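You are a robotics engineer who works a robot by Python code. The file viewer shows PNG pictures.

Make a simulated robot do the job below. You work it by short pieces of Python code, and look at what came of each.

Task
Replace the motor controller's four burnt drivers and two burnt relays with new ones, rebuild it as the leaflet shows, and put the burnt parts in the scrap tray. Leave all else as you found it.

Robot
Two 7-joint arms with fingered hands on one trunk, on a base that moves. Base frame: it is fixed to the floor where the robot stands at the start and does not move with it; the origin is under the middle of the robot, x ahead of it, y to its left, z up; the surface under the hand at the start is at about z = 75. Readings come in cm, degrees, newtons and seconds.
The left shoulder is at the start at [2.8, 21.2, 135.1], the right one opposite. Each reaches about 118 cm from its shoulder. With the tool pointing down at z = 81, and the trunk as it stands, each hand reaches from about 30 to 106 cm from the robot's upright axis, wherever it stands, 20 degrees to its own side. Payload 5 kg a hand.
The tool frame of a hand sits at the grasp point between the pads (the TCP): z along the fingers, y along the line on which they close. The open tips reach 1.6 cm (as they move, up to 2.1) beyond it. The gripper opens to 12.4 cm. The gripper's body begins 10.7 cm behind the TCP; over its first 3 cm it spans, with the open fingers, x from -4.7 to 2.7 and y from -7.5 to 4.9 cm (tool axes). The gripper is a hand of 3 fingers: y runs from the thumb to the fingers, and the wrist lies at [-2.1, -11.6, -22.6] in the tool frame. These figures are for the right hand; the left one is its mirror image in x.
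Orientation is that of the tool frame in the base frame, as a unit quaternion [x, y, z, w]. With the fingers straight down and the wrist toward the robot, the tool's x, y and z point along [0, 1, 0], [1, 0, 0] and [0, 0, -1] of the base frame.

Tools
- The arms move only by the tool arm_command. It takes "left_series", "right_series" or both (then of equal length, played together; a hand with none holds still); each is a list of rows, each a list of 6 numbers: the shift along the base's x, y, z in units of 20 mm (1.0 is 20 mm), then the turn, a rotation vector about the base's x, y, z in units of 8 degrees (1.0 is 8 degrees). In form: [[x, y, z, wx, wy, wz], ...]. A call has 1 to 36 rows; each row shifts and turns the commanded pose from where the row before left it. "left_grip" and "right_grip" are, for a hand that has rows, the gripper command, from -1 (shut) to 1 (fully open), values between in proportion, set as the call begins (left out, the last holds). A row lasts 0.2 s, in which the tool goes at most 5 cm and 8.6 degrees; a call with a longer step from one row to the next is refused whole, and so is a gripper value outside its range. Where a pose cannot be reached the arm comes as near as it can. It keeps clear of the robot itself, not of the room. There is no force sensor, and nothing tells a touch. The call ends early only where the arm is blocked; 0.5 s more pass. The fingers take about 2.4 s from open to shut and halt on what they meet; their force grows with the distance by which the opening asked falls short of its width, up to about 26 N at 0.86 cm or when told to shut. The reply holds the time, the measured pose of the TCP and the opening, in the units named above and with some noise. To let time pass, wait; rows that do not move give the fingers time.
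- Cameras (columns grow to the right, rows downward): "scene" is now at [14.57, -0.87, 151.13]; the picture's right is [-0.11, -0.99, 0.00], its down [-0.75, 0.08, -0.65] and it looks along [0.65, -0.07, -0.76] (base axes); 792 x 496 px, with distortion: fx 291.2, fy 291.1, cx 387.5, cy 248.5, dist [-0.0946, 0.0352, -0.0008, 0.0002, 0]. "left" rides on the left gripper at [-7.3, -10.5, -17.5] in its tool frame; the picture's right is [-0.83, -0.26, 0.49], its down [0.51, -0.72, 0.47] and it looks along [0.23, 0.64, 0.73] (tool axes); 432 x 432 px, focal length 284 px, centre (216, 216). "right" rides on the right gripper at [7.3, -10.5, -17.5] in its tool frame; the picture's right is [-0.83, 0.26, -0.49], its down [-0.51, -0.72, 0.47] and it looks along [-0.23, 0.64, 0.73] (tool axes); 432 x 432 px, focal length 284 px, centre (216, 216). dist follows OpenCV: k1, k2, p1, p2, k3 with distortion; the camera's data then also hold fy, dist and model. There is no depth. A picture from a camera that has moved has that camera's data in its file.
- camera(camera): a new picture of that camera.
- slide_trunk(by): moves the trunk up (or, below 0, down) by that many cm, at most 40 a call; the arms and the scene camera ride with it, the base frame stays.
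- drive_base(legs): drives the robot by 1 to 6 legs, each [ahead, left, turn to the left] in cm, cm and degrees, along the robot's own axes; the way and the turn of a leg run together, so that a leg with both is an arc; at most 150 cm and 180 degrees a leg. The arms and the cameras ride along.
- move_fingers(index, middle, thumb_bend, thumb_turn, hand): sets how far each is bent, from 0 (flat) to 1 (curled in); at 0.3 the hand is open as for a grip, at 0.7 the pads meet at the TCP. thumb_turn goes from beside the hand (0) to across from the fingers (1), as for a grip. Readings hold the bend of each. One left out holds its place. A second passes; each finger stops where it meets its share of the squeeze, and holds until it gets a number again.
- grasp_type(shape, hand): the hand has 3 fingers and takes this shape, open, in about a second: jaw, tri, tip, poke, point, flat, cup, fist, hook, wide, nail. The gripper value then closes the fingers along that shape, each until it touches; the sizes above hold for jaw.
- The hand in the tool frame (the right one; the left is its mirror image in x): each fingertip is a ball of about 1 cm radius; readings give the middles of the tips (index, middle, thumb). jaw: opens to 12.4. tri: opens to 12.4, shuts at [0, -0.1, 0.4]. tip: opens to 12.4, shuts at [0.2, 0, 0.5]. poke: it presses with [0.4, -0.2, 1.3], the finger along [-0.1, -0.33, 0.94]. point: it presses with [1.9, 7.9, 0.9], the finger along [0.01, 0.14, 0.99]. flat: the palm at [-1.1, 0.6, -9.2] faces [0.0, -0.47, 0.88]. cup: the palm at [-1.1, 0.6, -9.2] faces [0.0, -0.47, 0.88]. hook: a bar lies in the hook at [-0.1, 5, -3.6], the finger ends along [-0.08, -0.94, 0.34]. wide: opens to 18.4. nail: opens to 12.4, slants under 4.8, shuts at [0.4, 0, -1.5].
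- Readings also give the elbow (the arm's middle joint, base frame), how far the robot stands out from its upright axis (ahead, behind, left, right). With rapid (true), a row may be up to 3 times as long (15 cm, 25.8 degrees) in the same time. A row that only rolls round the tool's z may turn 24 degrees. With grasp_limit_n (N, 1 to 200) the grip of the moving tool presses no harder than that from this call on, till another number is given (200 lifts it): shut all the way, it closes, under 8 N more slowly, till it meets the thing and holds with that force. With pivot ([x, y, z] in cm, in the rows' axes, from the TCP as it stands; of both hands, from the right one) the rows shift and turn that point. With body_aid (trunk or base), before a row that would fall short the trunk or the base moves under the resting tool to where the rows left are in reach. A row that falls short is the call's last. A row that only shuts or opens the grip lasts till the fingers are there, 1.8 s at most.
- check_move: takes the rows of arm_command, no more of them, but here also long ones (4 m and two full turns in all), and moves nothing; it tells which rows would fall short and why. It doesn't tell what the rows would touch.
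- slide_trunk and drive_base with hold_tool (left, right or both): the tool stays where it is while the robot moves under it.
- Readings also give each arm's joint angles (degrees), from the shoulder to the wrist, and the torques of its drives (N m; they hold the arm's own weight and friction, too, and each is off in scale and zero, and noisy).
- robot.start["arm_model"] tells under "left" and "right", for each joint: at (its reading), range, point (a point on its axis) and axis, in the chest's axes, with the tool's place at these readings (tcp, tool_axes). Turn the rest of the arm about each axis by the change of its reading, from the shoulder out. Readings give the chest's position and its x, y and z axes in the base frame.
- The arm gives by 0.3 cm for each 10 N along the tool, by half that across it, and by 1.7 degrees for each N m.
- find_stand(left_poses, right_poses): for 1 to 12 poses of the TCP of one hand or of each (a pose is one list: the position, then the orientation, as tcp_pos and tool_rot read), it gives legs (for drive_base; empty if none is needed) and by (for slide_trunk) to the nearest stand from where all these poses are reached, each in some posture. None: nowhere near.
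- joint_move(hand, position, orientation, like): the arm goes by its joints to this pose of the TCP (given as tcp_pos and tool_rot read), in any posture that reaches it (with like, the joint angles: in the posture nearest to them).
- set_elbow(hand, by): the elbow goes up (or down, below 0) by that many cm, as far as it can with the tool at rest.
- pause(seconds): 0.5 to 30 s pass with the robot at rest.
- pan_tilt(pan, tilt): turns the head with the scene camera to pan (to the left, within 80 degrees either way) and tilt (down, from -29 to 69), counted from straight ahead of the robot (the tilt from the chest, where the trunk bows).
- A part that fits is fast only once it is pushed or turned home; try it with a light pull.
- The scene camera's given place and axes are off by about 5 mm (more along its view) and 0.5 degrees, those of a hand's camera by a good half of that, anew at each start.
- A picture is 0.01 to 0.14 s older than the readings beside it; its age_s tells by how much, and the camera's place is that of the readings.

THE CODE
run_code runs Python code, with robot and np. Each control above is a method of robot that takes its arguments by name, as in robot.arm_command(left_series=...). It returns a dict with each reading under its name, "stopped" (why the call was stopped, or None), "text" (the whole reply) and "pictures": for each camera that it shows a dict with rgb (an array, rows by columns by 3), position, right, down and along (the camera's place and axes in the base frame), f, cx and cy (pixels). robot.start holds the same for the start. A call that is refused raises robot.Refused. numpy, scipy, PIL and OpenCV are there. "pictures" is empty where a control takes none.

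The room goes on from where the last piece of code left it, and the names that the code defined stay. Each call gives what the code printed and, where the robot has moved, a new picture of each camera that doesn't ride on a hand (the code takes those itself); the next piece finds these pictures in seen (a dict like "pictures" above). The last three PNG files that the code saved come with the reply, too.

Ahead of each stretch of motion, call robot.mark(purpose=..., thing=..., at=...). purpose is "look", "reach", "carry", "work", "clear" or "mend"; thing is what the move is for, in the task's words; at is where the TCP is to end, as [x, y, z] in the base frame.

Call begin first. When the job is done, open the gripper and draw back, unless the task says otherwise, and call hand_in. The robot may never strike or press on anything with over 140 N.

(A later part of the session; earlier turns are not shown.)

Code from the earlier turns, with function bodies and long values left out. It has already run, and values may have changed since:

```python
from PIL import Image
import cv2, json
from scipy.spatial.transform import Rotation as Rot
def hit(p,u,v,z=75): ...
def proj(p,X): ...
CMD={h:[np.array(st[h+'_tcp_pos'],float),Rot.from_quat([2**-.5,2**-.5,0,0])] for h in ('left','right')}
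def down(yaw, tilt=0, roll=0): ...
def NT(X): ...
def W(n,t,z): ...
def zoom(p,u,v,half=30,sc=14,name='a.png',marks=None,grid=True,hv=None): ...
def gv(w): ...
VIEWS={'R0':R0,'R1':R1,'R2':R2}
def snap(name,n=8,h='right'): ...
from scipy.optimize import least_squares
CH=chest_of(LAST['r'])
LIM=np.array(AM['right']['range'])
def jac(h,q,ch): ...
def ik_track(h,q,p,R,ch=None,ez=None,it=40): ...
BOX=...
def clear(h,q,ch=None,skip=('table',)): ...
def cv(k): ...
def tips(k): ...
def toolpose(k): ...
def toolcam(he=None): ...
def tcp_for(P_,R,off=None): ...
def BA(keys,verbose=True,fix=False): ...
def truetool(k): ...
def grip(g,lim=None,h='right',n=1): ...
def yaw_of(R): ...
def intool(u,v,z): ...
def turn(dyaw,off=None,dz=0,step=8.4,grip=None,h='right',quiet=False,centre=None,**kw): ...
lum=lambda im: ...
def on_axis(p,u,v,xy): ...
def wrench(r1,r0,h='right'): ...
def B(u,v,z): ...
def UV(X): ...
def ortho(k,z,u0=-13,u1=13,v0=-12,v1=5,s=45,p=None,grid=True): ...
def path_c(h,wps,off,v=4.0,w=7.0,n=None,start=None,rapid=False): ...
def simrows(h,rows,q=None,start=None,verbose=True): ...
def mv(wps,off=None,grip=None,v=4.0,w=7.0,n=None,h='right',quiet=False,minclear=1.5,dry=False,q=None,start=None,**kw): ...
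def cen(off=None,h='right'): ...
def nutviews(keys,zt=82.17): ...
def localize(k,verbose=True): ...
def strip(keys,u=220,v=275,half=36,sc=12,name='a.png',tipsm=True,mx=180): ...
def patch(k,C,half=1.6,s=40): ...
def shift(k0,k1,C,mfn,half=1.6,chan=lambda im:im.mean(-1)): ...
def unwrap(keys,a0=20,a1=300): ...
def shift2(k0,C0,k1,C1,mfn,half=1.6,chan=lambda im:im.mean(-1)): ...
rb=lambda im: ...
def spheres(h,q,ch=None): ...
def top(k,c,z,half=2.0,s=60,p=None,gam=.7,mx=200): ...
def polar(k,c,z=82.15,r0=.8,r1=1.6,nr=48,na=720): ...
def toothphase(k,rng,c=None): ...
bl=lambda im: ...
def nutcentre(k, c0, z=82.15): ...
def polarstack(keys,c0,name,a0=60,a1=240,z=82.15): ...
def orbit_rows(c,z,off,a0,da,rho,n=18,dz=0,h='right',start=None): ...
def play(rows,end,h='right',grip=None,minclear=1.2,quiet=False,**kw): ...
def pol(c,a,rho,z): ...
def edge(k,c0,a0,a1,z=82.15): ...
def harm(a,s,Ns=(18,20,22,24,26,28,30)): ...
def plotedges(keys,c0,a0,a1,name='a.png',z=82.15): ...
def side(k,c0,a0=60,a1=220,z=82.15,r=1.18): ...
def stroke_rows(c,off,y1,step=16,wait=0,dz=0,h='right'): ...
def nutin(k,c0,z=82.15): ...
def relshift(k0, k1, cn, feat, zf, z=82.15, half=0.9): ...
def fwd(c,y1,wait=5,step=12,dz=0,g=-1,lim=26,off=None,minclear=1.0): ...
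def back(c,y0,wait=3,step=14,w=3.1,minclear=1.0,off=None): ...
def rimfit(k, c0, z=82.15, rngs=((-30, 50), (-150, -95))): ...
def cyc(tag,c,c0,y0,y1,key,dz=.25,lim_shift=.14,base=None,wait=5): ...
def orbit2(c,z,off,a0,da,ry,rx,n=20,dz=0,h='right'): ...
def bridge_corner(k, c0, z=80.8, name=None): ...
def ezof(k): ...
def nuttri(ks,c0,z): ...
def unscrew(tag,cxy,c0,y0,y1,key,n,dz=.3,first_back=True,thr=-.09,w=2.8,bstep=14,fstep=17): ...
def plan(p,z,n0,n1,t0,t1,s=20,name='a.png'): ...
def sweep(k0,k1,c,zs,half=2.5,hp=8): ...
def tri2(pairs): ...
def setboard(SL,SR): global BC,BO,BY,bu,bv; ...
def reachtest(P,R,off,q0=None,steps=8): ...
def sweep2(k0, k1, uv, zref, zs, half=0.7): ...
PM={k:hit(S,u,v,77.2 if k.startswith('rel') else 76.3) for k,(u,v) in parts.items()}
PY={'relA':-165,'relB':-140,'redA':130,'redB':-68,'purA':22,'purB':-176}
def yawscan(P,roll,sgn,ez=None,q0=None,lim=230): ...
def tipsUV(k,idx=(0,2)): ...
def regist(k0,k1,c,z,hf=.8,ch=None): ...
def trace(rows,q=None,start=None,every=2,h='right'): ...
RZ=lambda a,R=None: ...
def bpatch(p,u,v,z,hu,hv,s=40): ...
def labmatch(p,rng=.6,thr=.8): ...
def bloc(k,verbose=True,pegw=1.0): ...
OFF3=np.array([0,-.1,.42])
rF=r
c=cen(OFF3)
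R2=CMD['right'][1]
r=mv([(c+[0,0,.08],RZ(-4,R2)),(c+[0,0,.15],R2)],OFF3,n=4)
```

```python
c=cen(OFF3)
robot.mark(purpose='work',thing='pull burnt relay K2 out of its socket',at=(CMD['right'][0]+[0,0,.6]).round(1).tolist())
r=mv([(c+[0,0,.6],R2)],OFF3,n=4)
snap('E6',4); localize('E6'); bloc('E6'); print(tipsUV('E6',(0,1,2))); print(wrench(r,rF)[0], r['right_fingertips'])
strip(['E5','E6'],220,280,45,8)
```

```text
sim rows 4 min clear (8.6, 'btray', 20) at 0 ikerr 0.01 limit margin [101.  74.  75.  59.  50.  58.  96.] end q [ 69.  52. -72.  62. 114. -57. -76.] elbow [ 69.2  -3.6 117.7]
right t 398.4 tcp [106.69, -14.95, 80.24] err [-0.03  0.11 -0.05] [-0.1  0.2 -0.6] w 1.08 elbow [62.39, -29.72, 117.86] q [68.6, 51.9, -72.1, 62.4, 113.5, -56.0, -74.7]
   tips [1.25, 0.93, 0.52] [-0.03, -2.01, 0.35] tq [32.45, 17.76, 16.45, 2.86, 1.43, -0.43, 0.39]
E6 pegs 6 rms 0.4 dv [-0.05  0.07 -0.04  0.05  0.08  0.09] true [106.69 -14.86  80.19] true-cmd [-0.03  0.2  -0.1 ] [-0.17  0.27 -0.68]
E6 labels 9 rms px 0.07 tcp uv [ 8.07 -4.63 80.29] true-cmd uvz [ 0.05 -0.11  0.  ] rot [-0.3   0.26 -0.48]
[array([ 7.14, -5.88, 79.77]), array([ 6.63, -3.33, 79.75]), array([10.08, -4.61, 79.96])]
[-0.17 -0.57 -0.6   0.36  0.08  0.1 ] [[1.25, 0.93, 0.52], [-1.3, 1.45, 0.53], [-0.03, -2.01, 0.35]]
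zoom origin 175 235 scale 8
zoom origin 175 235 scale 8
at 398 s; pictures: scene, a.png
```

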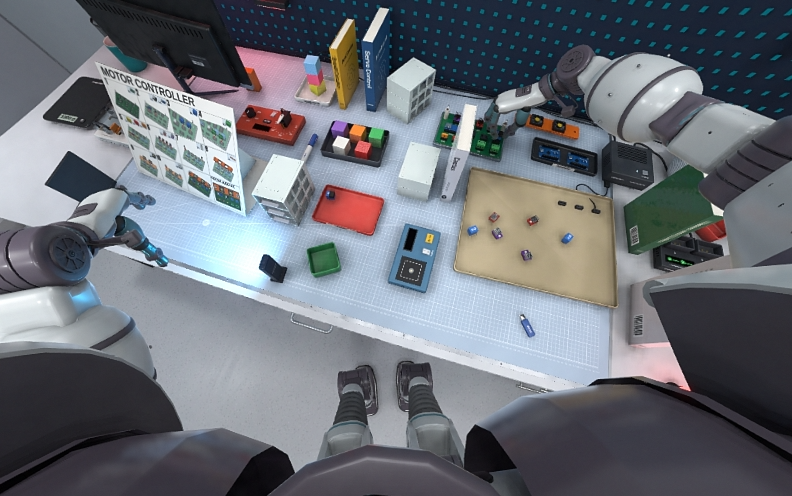

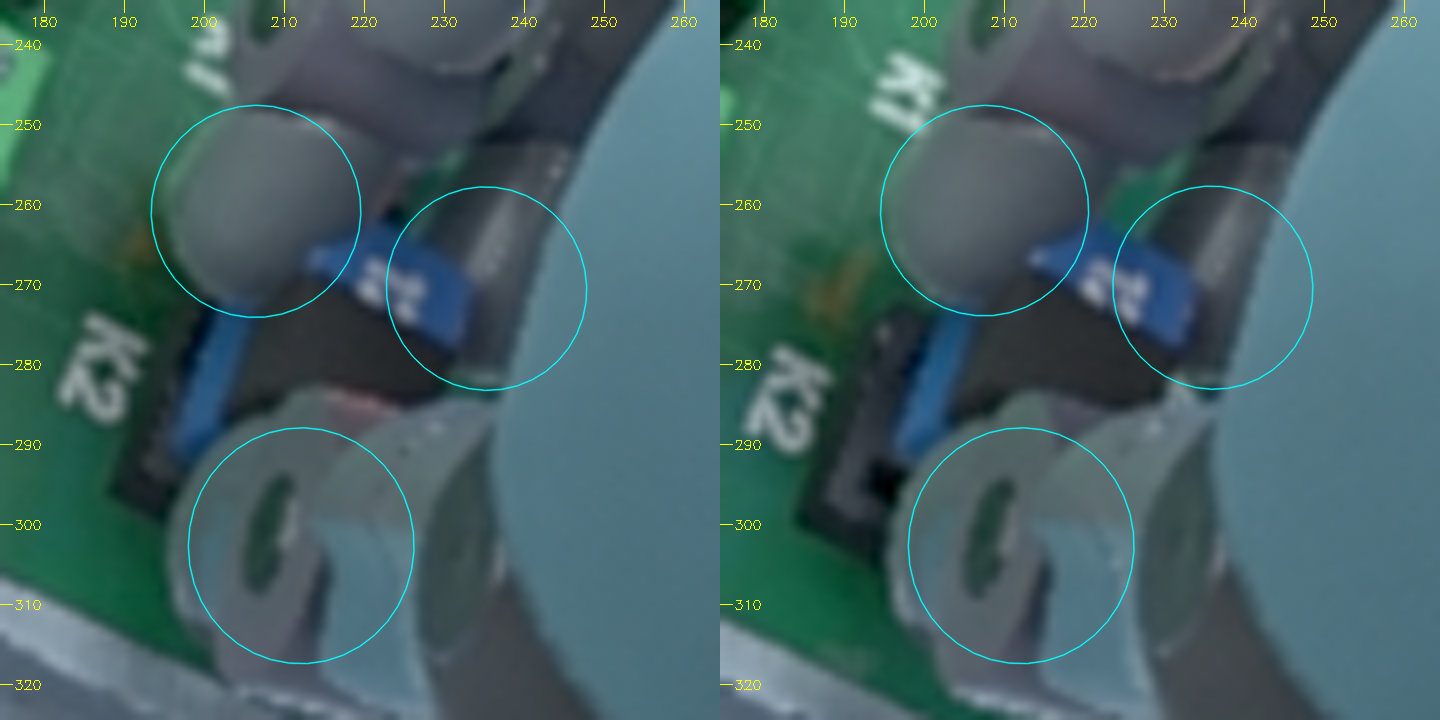

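```python
c=cen(OFF3); print(NT(c))
wps=[(c+[0,0,3],R2),(W(98,25,86),down(45)),(W(80,23.5,86.5),down(5)),(W(68,35,85),down(-3)),(W(67.5,54,83.5),down(-10)),(W(69.3,64,80.3),down(-18))]
q,e=mv(wps,OFF3,v=4.6,dry=True)
rows,end=path_c('right',wps,OFF3,4.6,7.0); trace(rows,every=3)
print(BOX.keys())
```

```text
[104.4  26.5  79.9]
sim rows 22 min clear (3.5, 'book', 21) at 13 ikerr 0.01 limit margin [99. 45. 66.  6. 51. 16. 78.] end q [ 56.  22. -79. 109.   9. -99.  94.] elbow [ 65.1  17.3 101.9]
0 [104.4  26.6  82.7] 67 q [ 70  53 -72  64 113 -57 -74] elbow [ 69.1  -4.5 118.8] (10.7, 'btray', 20) 0.0
3 [99.7 25.4 86.2] 50 q [ 70  65 -76  85 103 -42 -44] elbow [ 65.  -12.1 122.9] (8.9, 'book', 18) 0.0
6 [91.6 23.9 86.7] 30 q [ 69  75 -81 105  70 -31   6] elbow [ 60.  -18.  126.5] (7.8, 'book', 21) 0.0
9 [82.1 23.2 86.9] 10 q [ 59  81 -79 123  32 -41  57] elbow [ 56.1 -21.1 127.9] (9.3, 'book', 18) 0.0
12 [72.3 29.  86.2] 0 q [ 53  75 -80 136  15 -62  80] elbow [ 57.6 -18.9 123.4] (4.3, 'book', 21) 0.0
15 [66.9 40.9 85. ] -5 q [ 53  55 -81 136  10 -85  87] elbow [ 62.7  -8.2 112. ] (5.4, 'book', 18) 0.0
18 [67.6 54.2 83.9] -10 q [ 55  36 -80 124  10 -96  89] elbow [ 65.8   6.3 105.1] (5.2, 'cab1', 21) 0.0
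21 [69.4 64.  80.7] -18 q [ 56  22 -79 109   9 -99  94] elbow [ 65.1  17.3 101.9] (6.5, 'cab3', 14) 0.0
dict_keys(['book', 'cab1', 'cab2', 'green', 'ferns', 'wall', 'table', 'cab3', 'btray', 'hook', 'tester', 'light'])
at 398 s; pictures: none, as the robot has not moved
```

```python
robot.mark(purpose='carry',thing='burnt relay K2 to the scrap tray',at=tcp_for(W(69.3,64,77.5),down(-18),OFF3).round(1).tolist())
r=mv(wps,OFF3,v=4.6,grip=-1,grasp_limit_n=14)
snap('E7',4); p=VIEWS['E7']
Image.fromarray(cv2.resize((255*np.clip(p['rgbf']/230,0,1)**.8).astype(np.uint8),None,fx=2.4,fy=2.4,interpolation=cv2.INTER_CUBIC)).save('a.png')
print(r['right_fingertips'])
```

```text
sim rows 22 min clear (3.5, 'book', 21) at 13 ikerr 0.01 limit margin [99. 45. 66.  6. 51. 16. 78.] end q [ 56.  22. -79. 109.   9. -99.  94.] elbow [ 65.1  17.3 101.9]
right t 403.3 tcp [88.44, 33.0, 80.79] err [-0.06  0.11  0.07] [-0.2  0.4 -0.4] w 1.24 elbow [66.94, -8.93, 102.24] q [56.3, 21.6, -79.2, 108.5, 9.5, -99.5, 94.2]
   tips [1.29, 0.87, 0.44] [-0.03, -2.01, 0.35] tq [26.81, -1.66, 14.64, 11.09, -1.25, -0.27, 0.29]
[[1.29, 0.87, 0.44], [-1.37, 1.52, 0.51], [-0.03, -2.01, 0.35]]
at 403 s; pictures: scene, a.png
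```

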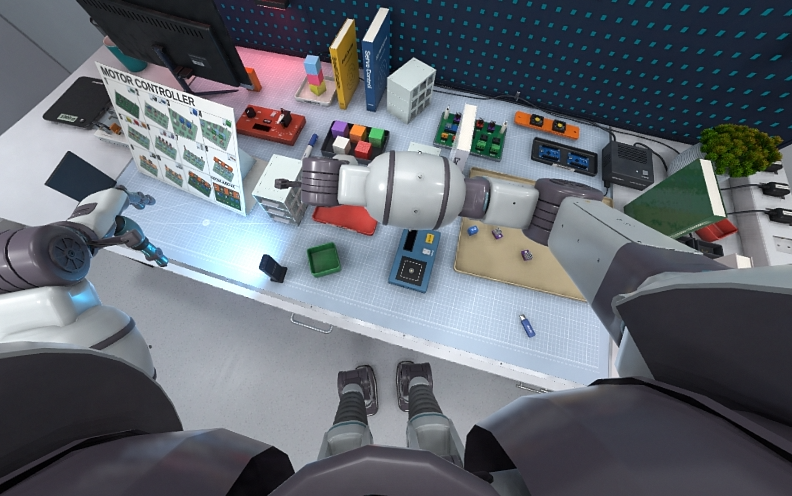

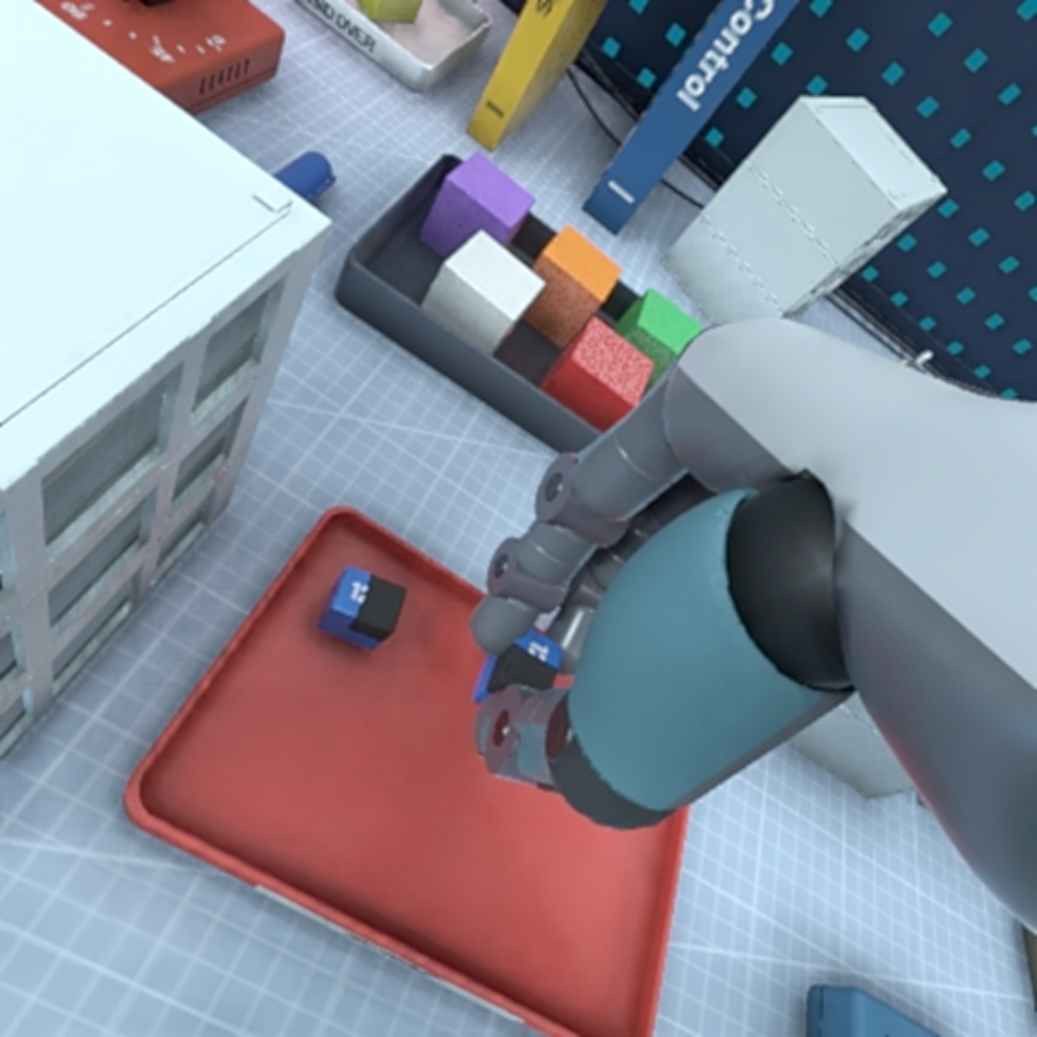

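```python
r=mv([(W(69.3,64,77.5),None)],OFF3,v=1.2)
robot.mark(purpose='clear',thing='burnt relay K2 in the scrap tray',at=CMD['right'][0].round(1).tolist())
r=grip(gv(3.9))
snap('E8',3); p=VIEWS['E8']
Image.fromarray(cv2.resize((255*np.clip(p['rgbf']/230,0,1)**.8).astype(np.uint8),None,fx=2.4,fy=2.4,interpolation=cv2.INTER_CUBIC)).save('a.png')
print(PM,PY)
c=cen(OFF3)
pa=np.r_[PM['relA'][:2],0]
wps=[(c+[0,0,3.5],None),(W(67,52,84.5),down(-25)),(W(67,38,85),down(-55)),(pa+[0,0,82],down(-75))]
q,e=mv(wps,OFF3,v=4.6,dry=True)
rows,end=path_c('right',wps,OFF3,4.6,7.0); trace(rows,every=2)
```

```text
sim rows 3 min clear (4.5, 'cab3', 14) at 2 ikerr 0.01 limit margin [114.  45.  67.  36. 155.  17.  77.] end q [ 55.  22. -80. 106.   8. -96.  95.] elbow [ 64.6  17.2 101.4]
right t 404.5 tcp [88.5, 33.02, 77.84] err [ 0.    0.13 -0.08] [-0.   0.3 -0.4] w 1.28 elbow [66.56, -8.37, 101.35] q [55.3, 21.4, -80.5, 106.0, 8.1, -96.7, 95.1]
   tips [1.29, 0.87, 0.44] [-0.03, -2.01, 0.35] tq [25.99, -0.79, 14.56, 10.7, -1.15, -0.47, 0.34]
grip 406.0 3.87 [[1.23, 2.97, 0.52], [-1.18, 2.9, 0.47], [0.02, -3.08, 0.31]] [88.52, 32.99, 77.83] None
{'relA': array([75.48329796, -0.18641297, 77.2       ]), 'relB': array([ 70.47088112, -26.09012227,  77.2       ]), 'redA': array([79.23628219, -7.38110449, 76.3       ]), 'redB': array([ 77.24449346, -18.18858516,  76.3       ]), 'purA': array([74.29978048, -7.03648179, 76.3       ]), 'purB': array([ 67.12237097, -13.48044642,  76.3       ])} {'relA': -165, 'relB': -140, 'redA': 130, 'redB': -68, 'purA': 22, 'purB': -176}
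sim rows 14 min clear (3.5, 'ferns', 11) at 13 ikerr 0.0 limit margin [101.  45.  67.  12. 147.  -7.  40.] end q [  35.   50.  -58.  129.   17. -120.  132.] elbow [ 56.6  -7.8 104.9]
0 [69.4 64.  80.1] -18 q [ 56  22 -80 108   9 -98  94] elbow [ 65.3  17.3 102.1] (6.0, 'cab3', 14) 0.0
2 [68.5 60.1 83.7] -21 q [  56   26  -78  116   10 -104   96] elbow [ 65.6  14.4 102.7] (7.8, 'cab1', 21) 0.0
4 [67.1 51.5 85. ] -26 q [  53   34  -77  126    9 -108  100] elbow [ 64.5   6.9 103.4] (5.8, 'cab1', 21) 0.0
6 [66.6 45.7 85.2] -38 q [  49   38  -74  129    9 -115  108] elbow [ 62.7   3.4 103.1] (6.4, 'cab1', 21) 0.0
8 [66.6 40.5 85.4] -49 q [  45   41  -70  132   10 -120  116] elbow [ 60.9   0.2 103.1] (5.9, 'book', 21) 0.0
10 [67.8 35.1 85. ] -61 q [  41   45  -64  132   13 -122  123] elbow [ 59.1  -3.4 103.7] (5.8, 'book', 18) 0.0
12 [69.4 29.8 83.1] -72 q [  36   49  -59  130   16 -121  130] elbow [ 57.1  -6.9 104.6] (4.2, 'ferns', 11) 0.0
13 [70.  28.4 82.4] -75 q [  35   50  -58  129   17 -120  132] elbow [ 56.6  -7.8 104.9] (3.5, 'ferns', 11) 0.0
at 406 s; pictures: scene, a.png
```

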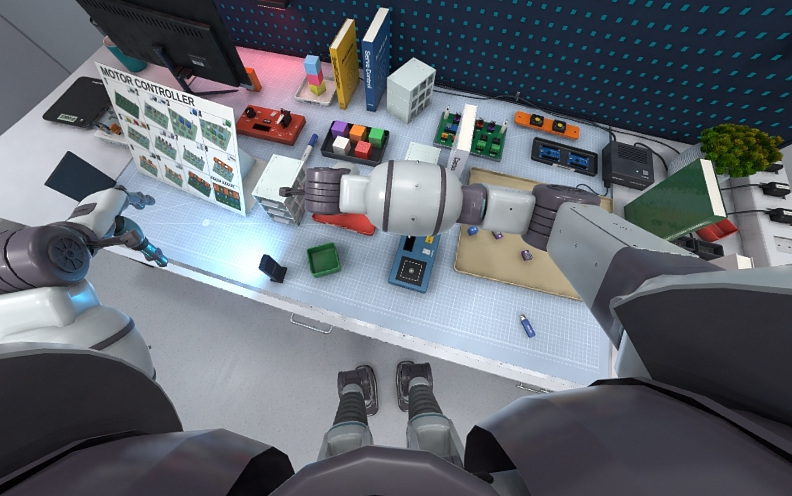

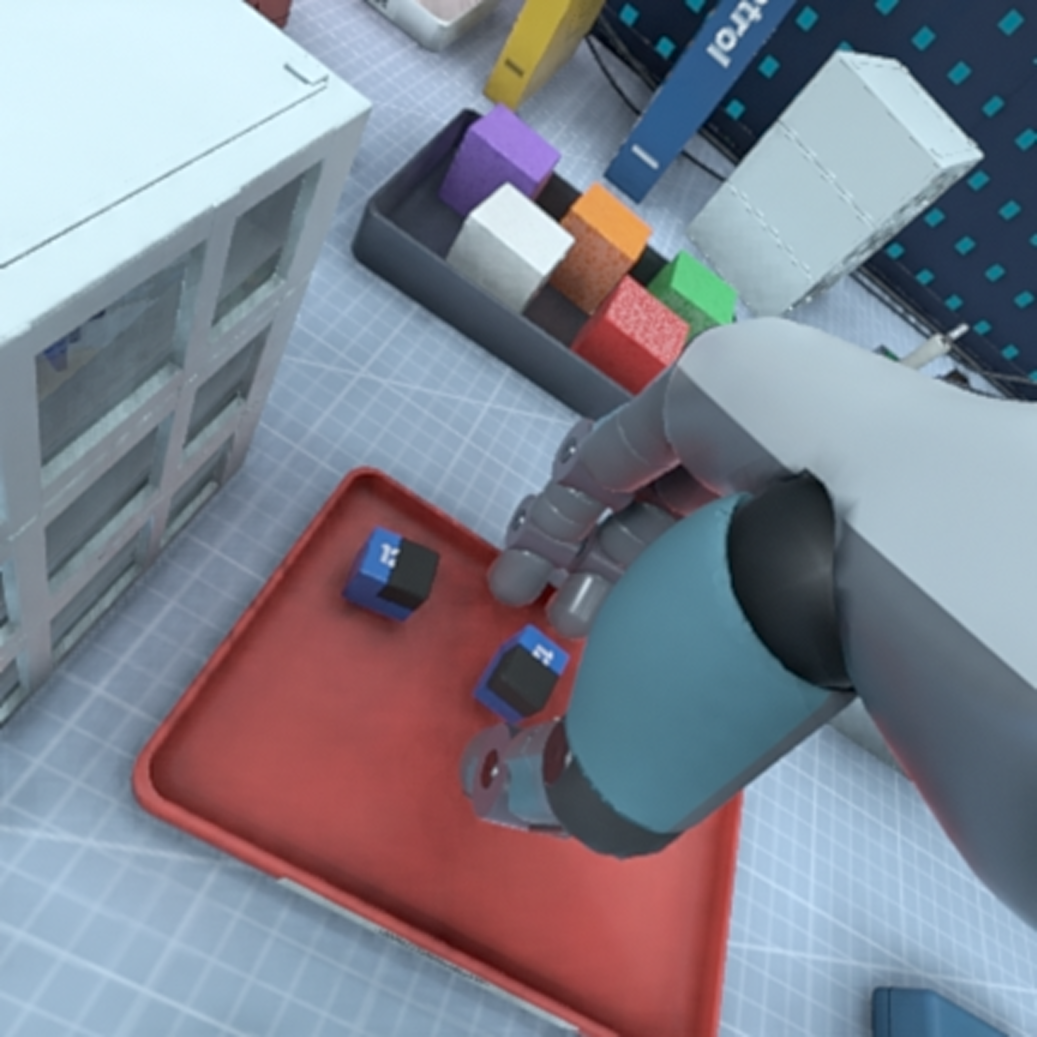

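```python
print(LIM)
wps=[(c+[0,0,3.5],None),(W(67,52,84.5),down(-18)),(W(67,38,84.5),down(-35)),(W(69,30,83),down(-62)),(pa+[0,0,81.5],down(-75))]
rows,end=path_c('right',wps,OFF3,4.6,7.0); trace(rows,every=2)
print(robot.check_move(right_series=rows.tolist())['text'])
for ez in (100,105,110,115):
    q,e=ik_track('right',np.array([35,50,-58,129,17,-120,132.]),tcp_for(pa+[0,0,77.3],down(-75),OFF3),down(-75),ez=ez); print(ez,q.round(),e,clear('right',q))
```

```text
[[ -66.  170.]
 [ -23.  147.]
 [-147.  147.]
 [   2.  144.]
 [-164.  164.]
 [-115.  115.]
 [-172.  172.]]
0 [69.4 64.  80.1] -18 q [ 56  22 -80 108   9 -98  94] elbow [ 65.3  17.3 102.1] (6.0, 'cab3', 14) 0.0
2 [68.6 60.3 83.7] -18 q [  57   26  -79  116   10 -102   94] elbow [ 66.   14.  103.1] (8.2, 'cab1', 21) 0.0
4 [67.1 51.4 84.9] -19 q [  54   36  -78  127   10 -103   96] elbow [ 65.1   5.4 104.7] (5.7, 'cab1', 21) 0.0
6 [66.7 43.1 84.9] -28 q [  50   45  -76  133    9 -105  103] elbow [ 62.9  -1.5 106.2] (5.9, 'book', 21) 0.0
8 [67.3 36.9 84.9] -38 q [  46   50  -73  135   10 -108  110] elbow [ 61.1  -6.1 107.8] (4.9, 'book', 21) 0.0
10 [68.2 32.9 84.4] -49 q [  43   53  -70  135   12 -111  117] elbow [ 59.8  -8.  108.2] (5.1, 'ferns', 11) 0.0
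12 [69.  30.1 83.5] -61 q [  41   53  -66  132   15 -115  125] elbow [ 58.8  -8.6 107.8] (4.3, 'ferns', 11) 0.0
14 [69.8 28.6 82.3] -72 q [  39   51  -63  129   18 -118  133] elbow [ 58.   -8.1 106.6] (4.0, 'ferns', 11) 0.0
15 [70.  28.4 81.9] -75 q [  38   51  -62  128   19 -119  135] elbow [ 57.9  -7.8 106.1] (4.0, 'ferns', 11) 0.0
every row is in reach
right fingertips at the last pose, as now bent (base frame): [[77.4, -2.7, 81.4], [75.1, -3.3, 81.4], [74.7, 2.8, 81.6]]
100 [  24.   44.  -48.  124.    6. -117.  123.] 0.0027139014480969978 (3.5, 'ferns', 11)
105 [  36.   50.  -63.  124.   16. -115.  135.] 0.005270343582026485 (3.7, 'ferns', 11)
110 [  50.   53.  -80.  124.   25. -112.  145.] 0.0031359975882688036 (4.4, 'tester', 20)
115 [  65.   53.  -97.  124.   32. -107.  154.] 0.0026979527459819568 (4.4, 'tester', 20)
at 406 s; pictures: scene
```

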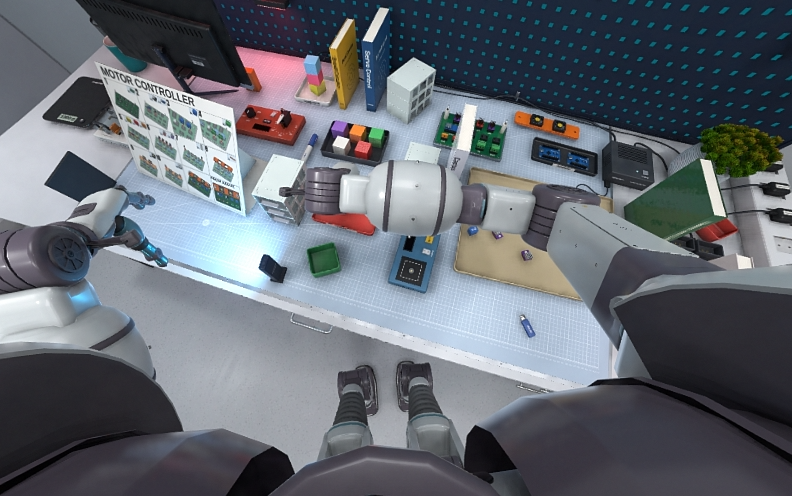

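```python
def ik_track(h,q,p,R,ch=None,ez=None,it=60):
    ch=ch or CH; q=np.array(q,float); Rm=R.as_matrix()
    for k in range(it):
        pp,RR,pts,J=jac(h,q,ch)
        e=np.r_[p-pp,Rot.from_matrix(Rm@RR.T).as_rotvec()*30]; Jw=J.copy();Jw[3:]*=30
        if ez is not None:
            axs=J[3:].T; je=np.array([np.cross(axs[i],pts[3]-pts[i])[2] if i<3 else 0 for i in range(7)])
            Jw=np.vstack([Jw,je*.3]); e=np.r_[e,(ez-pts[3][2])*.3]
        for j in range(7):
            v_=np.clip(q[j],LIM[j,0]+3.5,LIM[j,1]-3.5)-q[j]
            if abs(v_)>0: Jw=np.vstack([Jw,np.eye(7)[j]*20]); e=np.r_[e,np.radians(v_)*20]
        if np.linalg.norm(e)<.01: break
        dq=Jw.T@np.linalg.solve(Jw@Jw.T+1.0*np.eye(len(e)),e)
        q+=np.degrees(dq*min(1,.15/np.abs(dq).max()))
    return q,np.linalg.norm(e)
def view(k,name='a.png',mx=220,s=2.4):
    p=VIEWS[k]; Image.fromarray(cv2.resize((255*np.clip(p['rgbf']/mx,0,1)**.75).astype(np.uint8),None,fx=s,fy=s,interpolation=cv2.INTER_CUBIC)).save(name)
wps=[(c+[0,0,3.5],None),(W(67,52,84.5),down(-18)),(W(67,38,84.5),down(-35)),(W(69,30,83),down(-62)),(pa+[0,0,81.0],down(-75))]
mv(wps,OFF3,v=4.6,dry=True)
robot.mark(purpose='reach',thing='new relay for K2',at=tcp_for(pa+[0,0,77.3],down(-75),OFF3).round(1).tolist())
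r=mv(wps,OFF3,v=4.6)
snap('F0',6); view('F0')
```

```text
sim rows 16 min clear (4.9, 'book', 21) at 8 ikerr 0.0 limit margin [107.  45.  56.   9. 132.   3.  21.] end q [  63.   54.  -91.  128.   32. -112.  151.] elbow [ 66.   -6.4 115. ]
sim rows 16 min clear (4.9, 'book', 21) at 8 ikerr 0.0 limit margin [107.  45.  56.   9. 132.   3.  21.] end q [  63.   54.  -91.  128.   32. -112.  151.] elbow [ 66.   -6.4 115. ]
right t 409.9 tcp [75.61, -0.29, 81.26] err [ 0.1  -0.01 -0.16] [ 0.   0.  -0.4] w 3.84 elbow [55.48, -30.78, 111.29] q [52.0, 53.5, -78.6, 127.7, 27.5, -115.3, 145.4]
   tips [1.23, 2.97, 0.52] [0.02, -3.08, 0.31] tq [19.25, 14.33, 13.74, 9.22, -0.54, -1.59, 0.34]
at 410 s; pictures: scene, a.png
```

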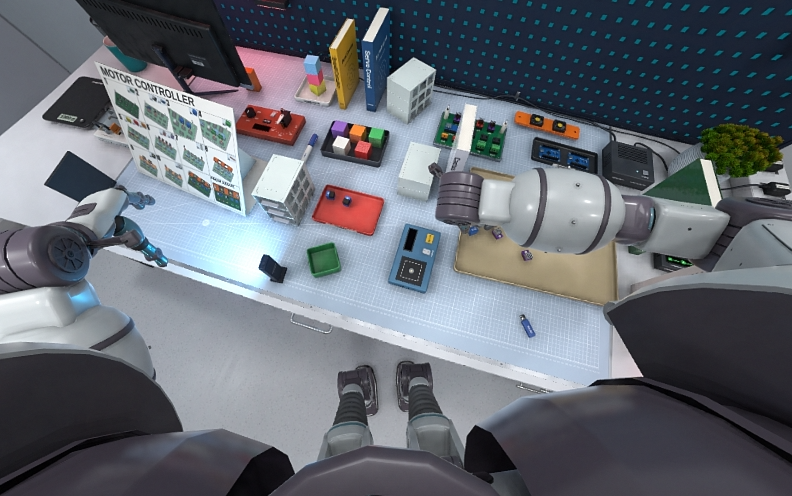

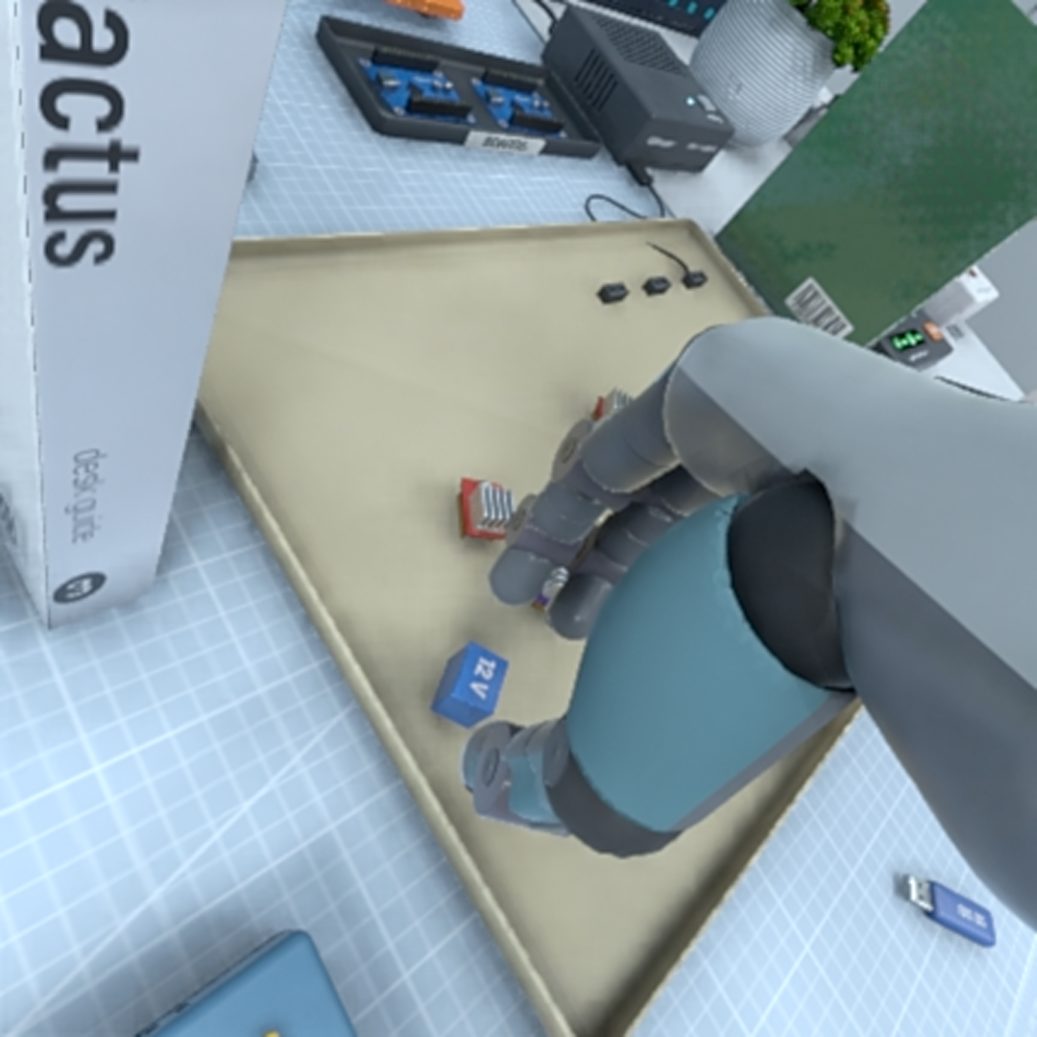

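```python
def boxpts(c,R,dims):
    # c = centre of top face; R columns: text-right, text-up, up
    a,b,h_=dims; L=np.array([[-a/2,-b/2,0],[a/2,-b/2,0],[a/2,b/2,0],[-a/2,b/2,0]]); L=np.vstack([L,L-[0,0,h_]])
    return np.array(c)+R.apply(L)
FACES=[(0,1,2,3),(0,4,5,1),(1,5,6,2),(2,6,7,3),(3,7,4,0)]
def boxlines(p,X):
    o=[]
    for f in FACES:
        n_=np.cross(X[f[1]]-X[f[0]],X[f[2]]-X[f[1]])
        if n_@(np.array(p['position'])-X[f[0]])>0: o.append(proj(p,X[list(f)+[f[0]]]))
    return o
RY=lambda y: Rot.from_euler('z',y-90,degrees=True)
localize('F0'); p=cv('F0')
X=boxpts([75.48,-.19,77.9],RY(-165),(2.2,1.7,1.91))
zoom(p,196,285,28,18,'a.png',marks=boxlines(p,X));
```

```text
F0 pegs 0 rms None dv [0. 0. 0. 0. 0. 0.] true [75.64 -0.26 81.45] true-cmd [0.13 0.02 0.03] [-0.02 -0.04 -0.56]
zoom origin 168 257 scale 18
at 410 s; pictures: a.png
```

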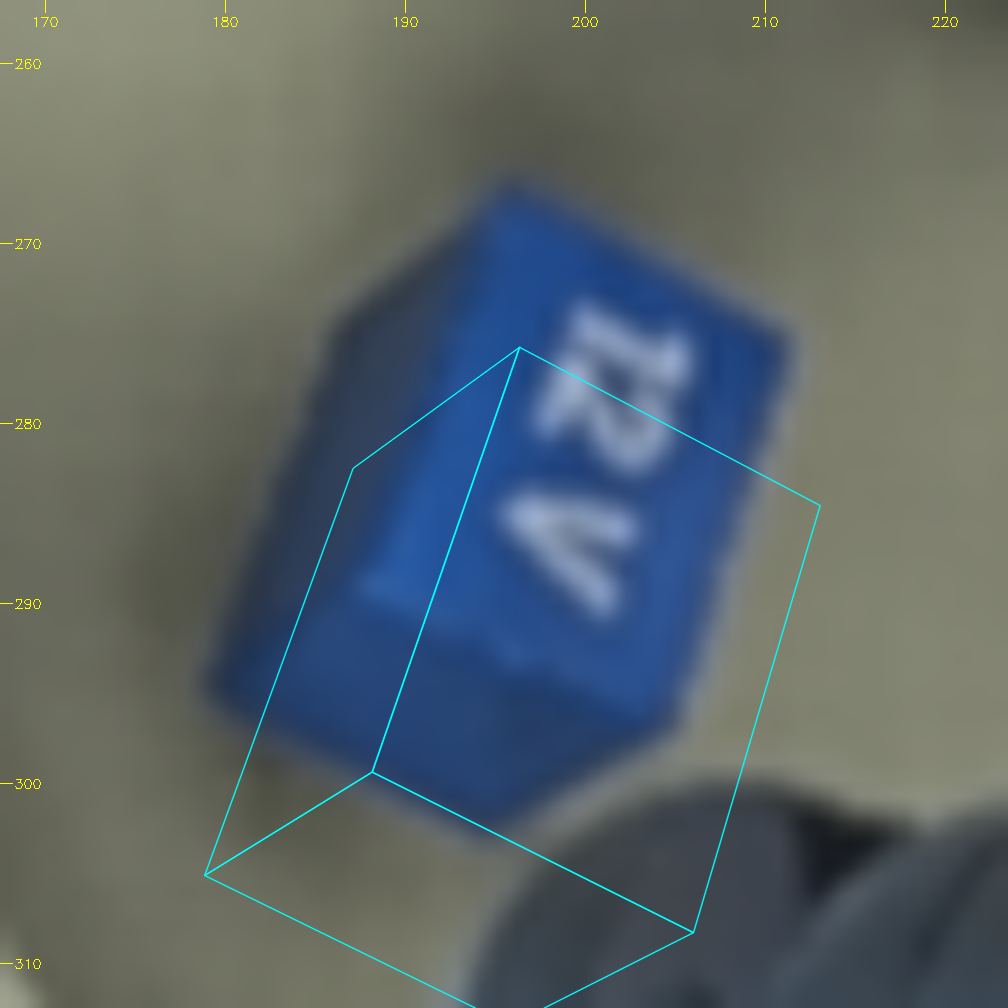

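```python
from scipy.ndimage import map_coordinates
def visedges(p,X,faces=FACES):
    E={}
    for f in faces:
        n_=np.cross(X[f[1]]-X[f[0]],X[f[2]]-X[f[1]])
        if n_@(np.array(p['position'])-X[f[0]])>0:
            for i in range(len(f)): e=tuple(sorted((f[i],f[(i+1)%len(f)]))); E[e]=E.get(e,0)+1
    return E
def edgeobs(p,X,edges,rng=1.6,mask=None,thr=4):
    img=p['rgbf']; U=proj(p,X); obs=[]
    ts=np.arange(-rng,rng+.01,.1)
    for (i,j) in edges:
        L=np.linalg.norm(U[j]-U[i]); d=(U[j]-U[i])/L; nn=np.array([-d[1],d[0]])
        for a in np.arange(2.0,L-1.9,1.0):
            u=U[i]+d*a
            if mask is not None and mask(u): continue
            def samp(o):
                P_=u+(ts+o)[:,None]*nn
                return np.mean([np.stack([map_coordinates(img[...,ch],[(P_+d*s_)[:,1],(P_+d*s_)[:,0]],order=3,prefilter=False,mode='nearest') for ch in range(3)],1) for s_ in (-.5,.5)],0)
            g=np.linalg.norm(samp(.5)-samp(-.5),axis=1); k=g.argmax()
            if 0<k<len(ts)-1 and g[k]>thr: obs.append((i,j,u+ts[k]*nn,min(1,g[k]/15)))
    return obs
def edgeres(p,X,obs):
    U=proj(p,X); o=[]
    for i,j,u,w_ in obs:
        d=U[j]-U[i]; d/=np.linalg.norm(d); o.append(w_*(d[0]*(u-U[i])[1]-d[1]*(u-U[i])[0]))
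    return np.array(o)
def fitmodel(cams,fX,x0,sig,edges=None,masks=None,rngs=(2.5,1.5,1.0),verbose=True,faces=FACES):
    x0=np.array(x0,float); x=x0.copy(); sig=np.array(sig,float)
    for rng in rngs:
        O=[edgeobs(p,fX(x),(edges[i] if edges else visedges(p,fX(x),faces)),rng,masks[i] if masks else None) for i,p in enumerate(cams)]
        s=least_squares(lambda x: np.concatenate([edgeres(p,fX(x),o)/.25 for p,o in zip(cams,O)]+[(x-x0)/sig]),x,loss='soft_l1'); x=s.x
    if verbose: print('fit',x.round(2),'sd',np.sqrt(np.diag(np.linalg.inv(s.jac.T@s.jac))).round(2),'n',[len(o) for o in O],'rms px',(.25*np.sqrt((s.fun[:-len(x)]**2).mean())).round(2))
    return x
c0=hit(p,200,281.7,77.9); print(c0)
fX=lambda x: boxpts(x[:3],RY(x[3]),x[4:7])
x=fitmodel([p],fX,[c0[0],c0[1],77.9,-165,2.2,1.7,1.91],[1,1,.01,10,.3,.3,.3])
x2=fitmodel([p],fX,[*x[:4],2.2,1.7,1.91],[1,1,2,10,.001,.001,.001])
zoom(p,196,285,28,18,'a.png',marks=boxlines(p,fX(x)));
```

```text
[76.03334713 -0.83520744 77.9       ]
fit [  76.02   -0.84   77.9  -164.87    2.15    1.64    1.96] sd [0.   0.01 0.01 0.27 0.01 0.01 0.02] n [124] rms px 0.22
fit [  75.94   -1.05   77.52 -164.85    2.2     1.7     1.91] sd [0.01 0.03 0.05 0.28 0.   0.   0.  ] n [124] rms px 0.26
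zoom origin 168 257 scale 18
at 410 s; pictures: a.png
```

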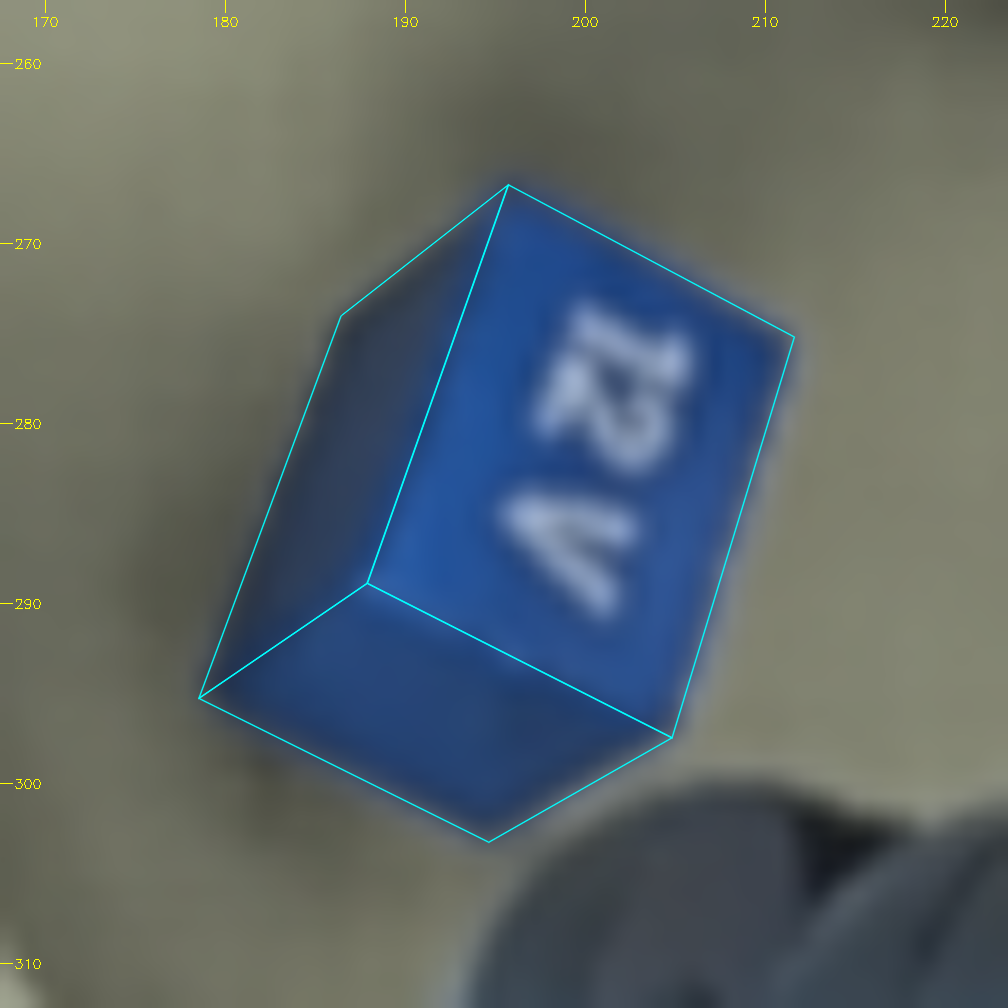

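```python
RA=down(-164.87+90+.55)
r=mv([(np.array([75.87,-.97,79.6]),RA),(np.array([75.87,-.97,77.25]),RA)],OFF3,v=1.2,grip=gv(3.4))
snap('F1',6); localize('F1'); p1=cv('F1')
def ballmask(k,pad=1.5,rad=1.05):
    p=cv(k); pt,Rt=truetool(k); C=[]
    for t_ in VIEWS[k]['r']['right_fingertips']:
        X=pt+Rt.apply(t_); C.append((np.ravel(proj(p,X[None])),p['f']*rad/np.linalg.norm(X-p['position'])+pad))
    return lambda u: any(np.linalg.norm(u-c_)<r_ for c_,r_ in C)
zoom(p1,214,280,32,16,'a.png',marks=boxlines(p1,fX(x))+boxlines(p1,fX(x2)));
```

```text
sim rows 5 min clear (4.9, 'tester', 20) at 4 ikerr 0.0 limit margin [110.  77.  59.  17. 133.   3.  23.] end q [  55.   54.  -86.  124.   27. -109.  147.] elbow [ 63.7  -7.  112.1]
right t 411.3 tcp [75.84, -0.94, 77.51] err [-0.06  0.13 -0.16] [-0.   0.1 -0.6] w 3.25 elbow [55.27, -30.32, 110.54] q [50.8, 53.2, -80.6, 123.7, 24.9, -110.8, 144.9]
   tips [1.23, 2.7, 0.55] [-0.07, -2.75, 0.47] tq [17.74, 16.02, 12.59, 9.53, -0.74, -1.39, 0.36]
F1 pegs 0 rms None dv [0. 0. 0. 0. 0. 0.] true [75.84 -0.94 77.76] true-cmd [-0.06  0.12  0.09] [ 0.11  0.1  -0.62]
zoom origin 182 248 scale 16
at 411 s; pictures: scene, a.png
```

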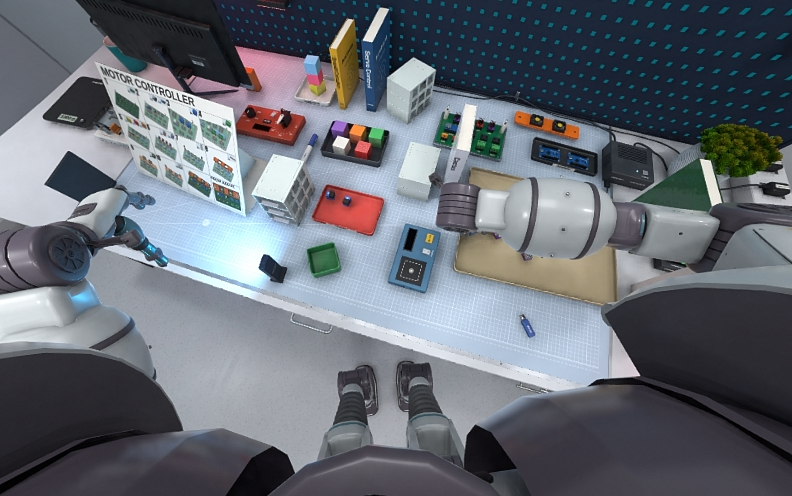

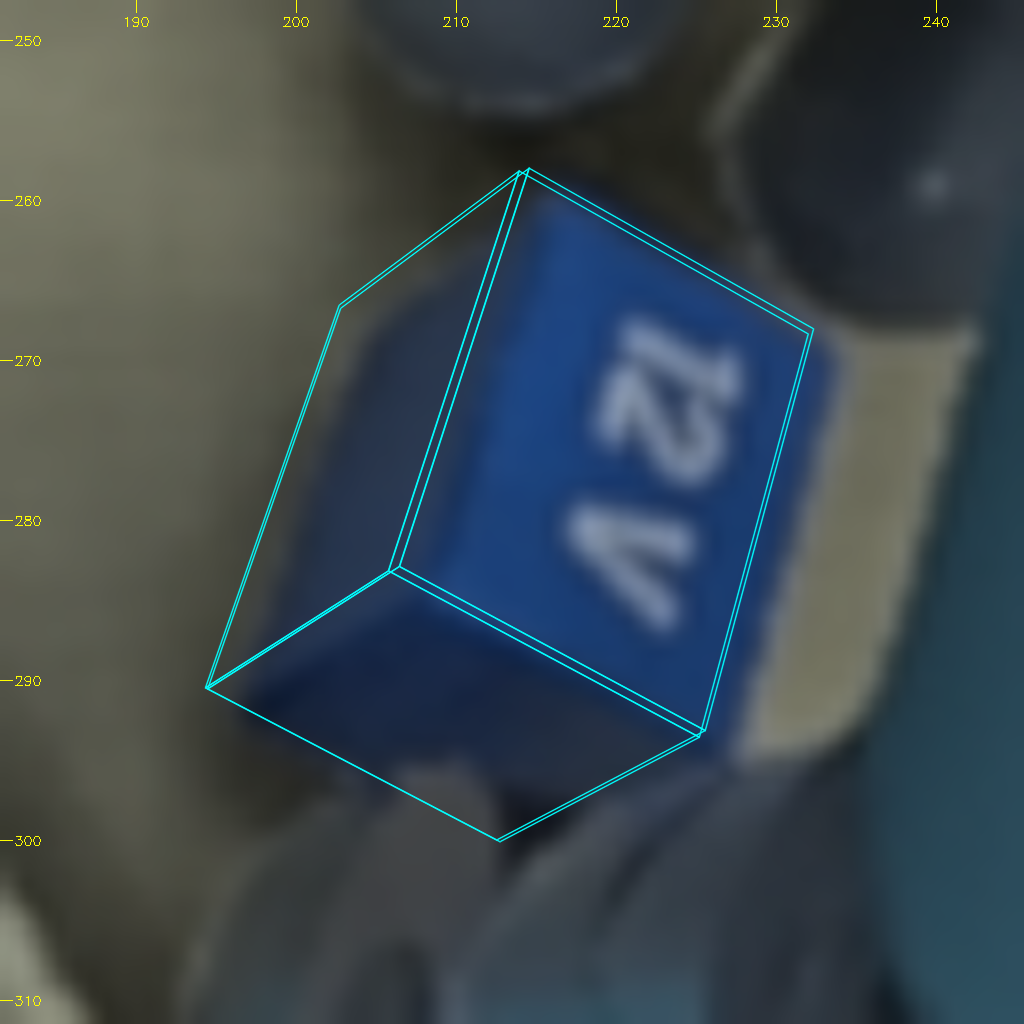

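```python
def tcam(k):
    p=dict(toolcam()); p['rgbf']=VIEWS[k]['rgbf']; p['rgb']=VIEWS[k]['rgb']; return p
RT=lambda a: Rot.from_rotvec(np.radians(a))*Rot.from_matrix(np.array([[0,-1,0],[-1,0,0],[0,0,-1.]]).T)   # relay in the tool frame, sideways grip: text-right=-y, text-up=-x
fT=lambda x: boxpts(x[:3],RT(x[3:6]),x[6:9])
def tmask(k,pad=1.0,rad=(1.0,1.0,1.12)):
    p=toolcam(); C=[(np.ravel(proj(p,np.array([t_]))),p['f']*r_/np.linalg.norm(np.array(t_)-p['position'])+pad) for t_,r_ in zip(VIEWS[k]['r']['right_fingertips'],rad)]
    return lambda u: any(np.linalg.norm(u-c_)<r_ for c_,r_ in C) or (u[1]>293 and u[0]>205)
pt,Rt=truetool('F1'); ct=Rt.inv().apply(np.array([75.8,-.85,77.8])-pt); print(ct)
pT=tcam('F1')
xt=fitmodel([pT],fT,[*ct,0,0,0,2.2,1.7,1.91],[1,1,.01,.3,.3,5,.3,.3,.3],masks=[tmask('F1')])
xt2=fitmodel([pT],fT,[*xt[:6],2.17,1.66,1.95],[1,1,1,.3,.3,5,.001,.001,.001],masks=[tmask('F1')])
zoom(pT,214,280,32,16,'a.png',marks=boxlines(pT,fT(xt)));
# burnt K2 as it sat in its socket, in the same terms
pt,Rt=truetool('E2'); ce=Rt.inv().apply(B(8.225,-4.72,79.36)-pt); print('K2 in E2',ce.round(2))
pE=tcam('E2'); xe=fitmodel([pE],fT,[*ce,0,0,0,2.2,1.7,1.91],[1,1,.01,.3,.3,5,.3,.3,.3],masks=[tmask('E2')],rngs=(1.2,1.0))
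zoom(pE,214,280,32,16,'b.png',marks=boxlines(pE,fT(xe)));
```

```text
[-0.01333391 -0.10121289 -0.04429968]
fit [-0.03 -0.03 -0.04 -0.32  0.79  0.17  2.17  1.65  1.96] sd [0.01 0.01 0.01 0.46 0.41 0.28 0.01 0.01 0.03] n [128] rms px 0.22
fit [-0.06  0.01  0.02 -0.51  0.98 -0.04  2.17  1.66  1.95] sd [0.02 0.03 0.04 0.27 0.21 0.25 0.   0.   0.  ] n [128] rms px 0.22
zoom origin 182 248 scale 16
K2 in E2 [ 0.08 -0.19 -0.23]
fit [ 0.1  -0.19 -0.23  0.32 -0.96 -0.41  2.16  1.69  2.07] sd [0.01 0.01 0.01 0.49 0.43 0.36 0.01 0.01 0.04] n [105] rms px 0.21
zoom origin 182 248 scale 16
at 411 s; pictures: a.png, b.png
```

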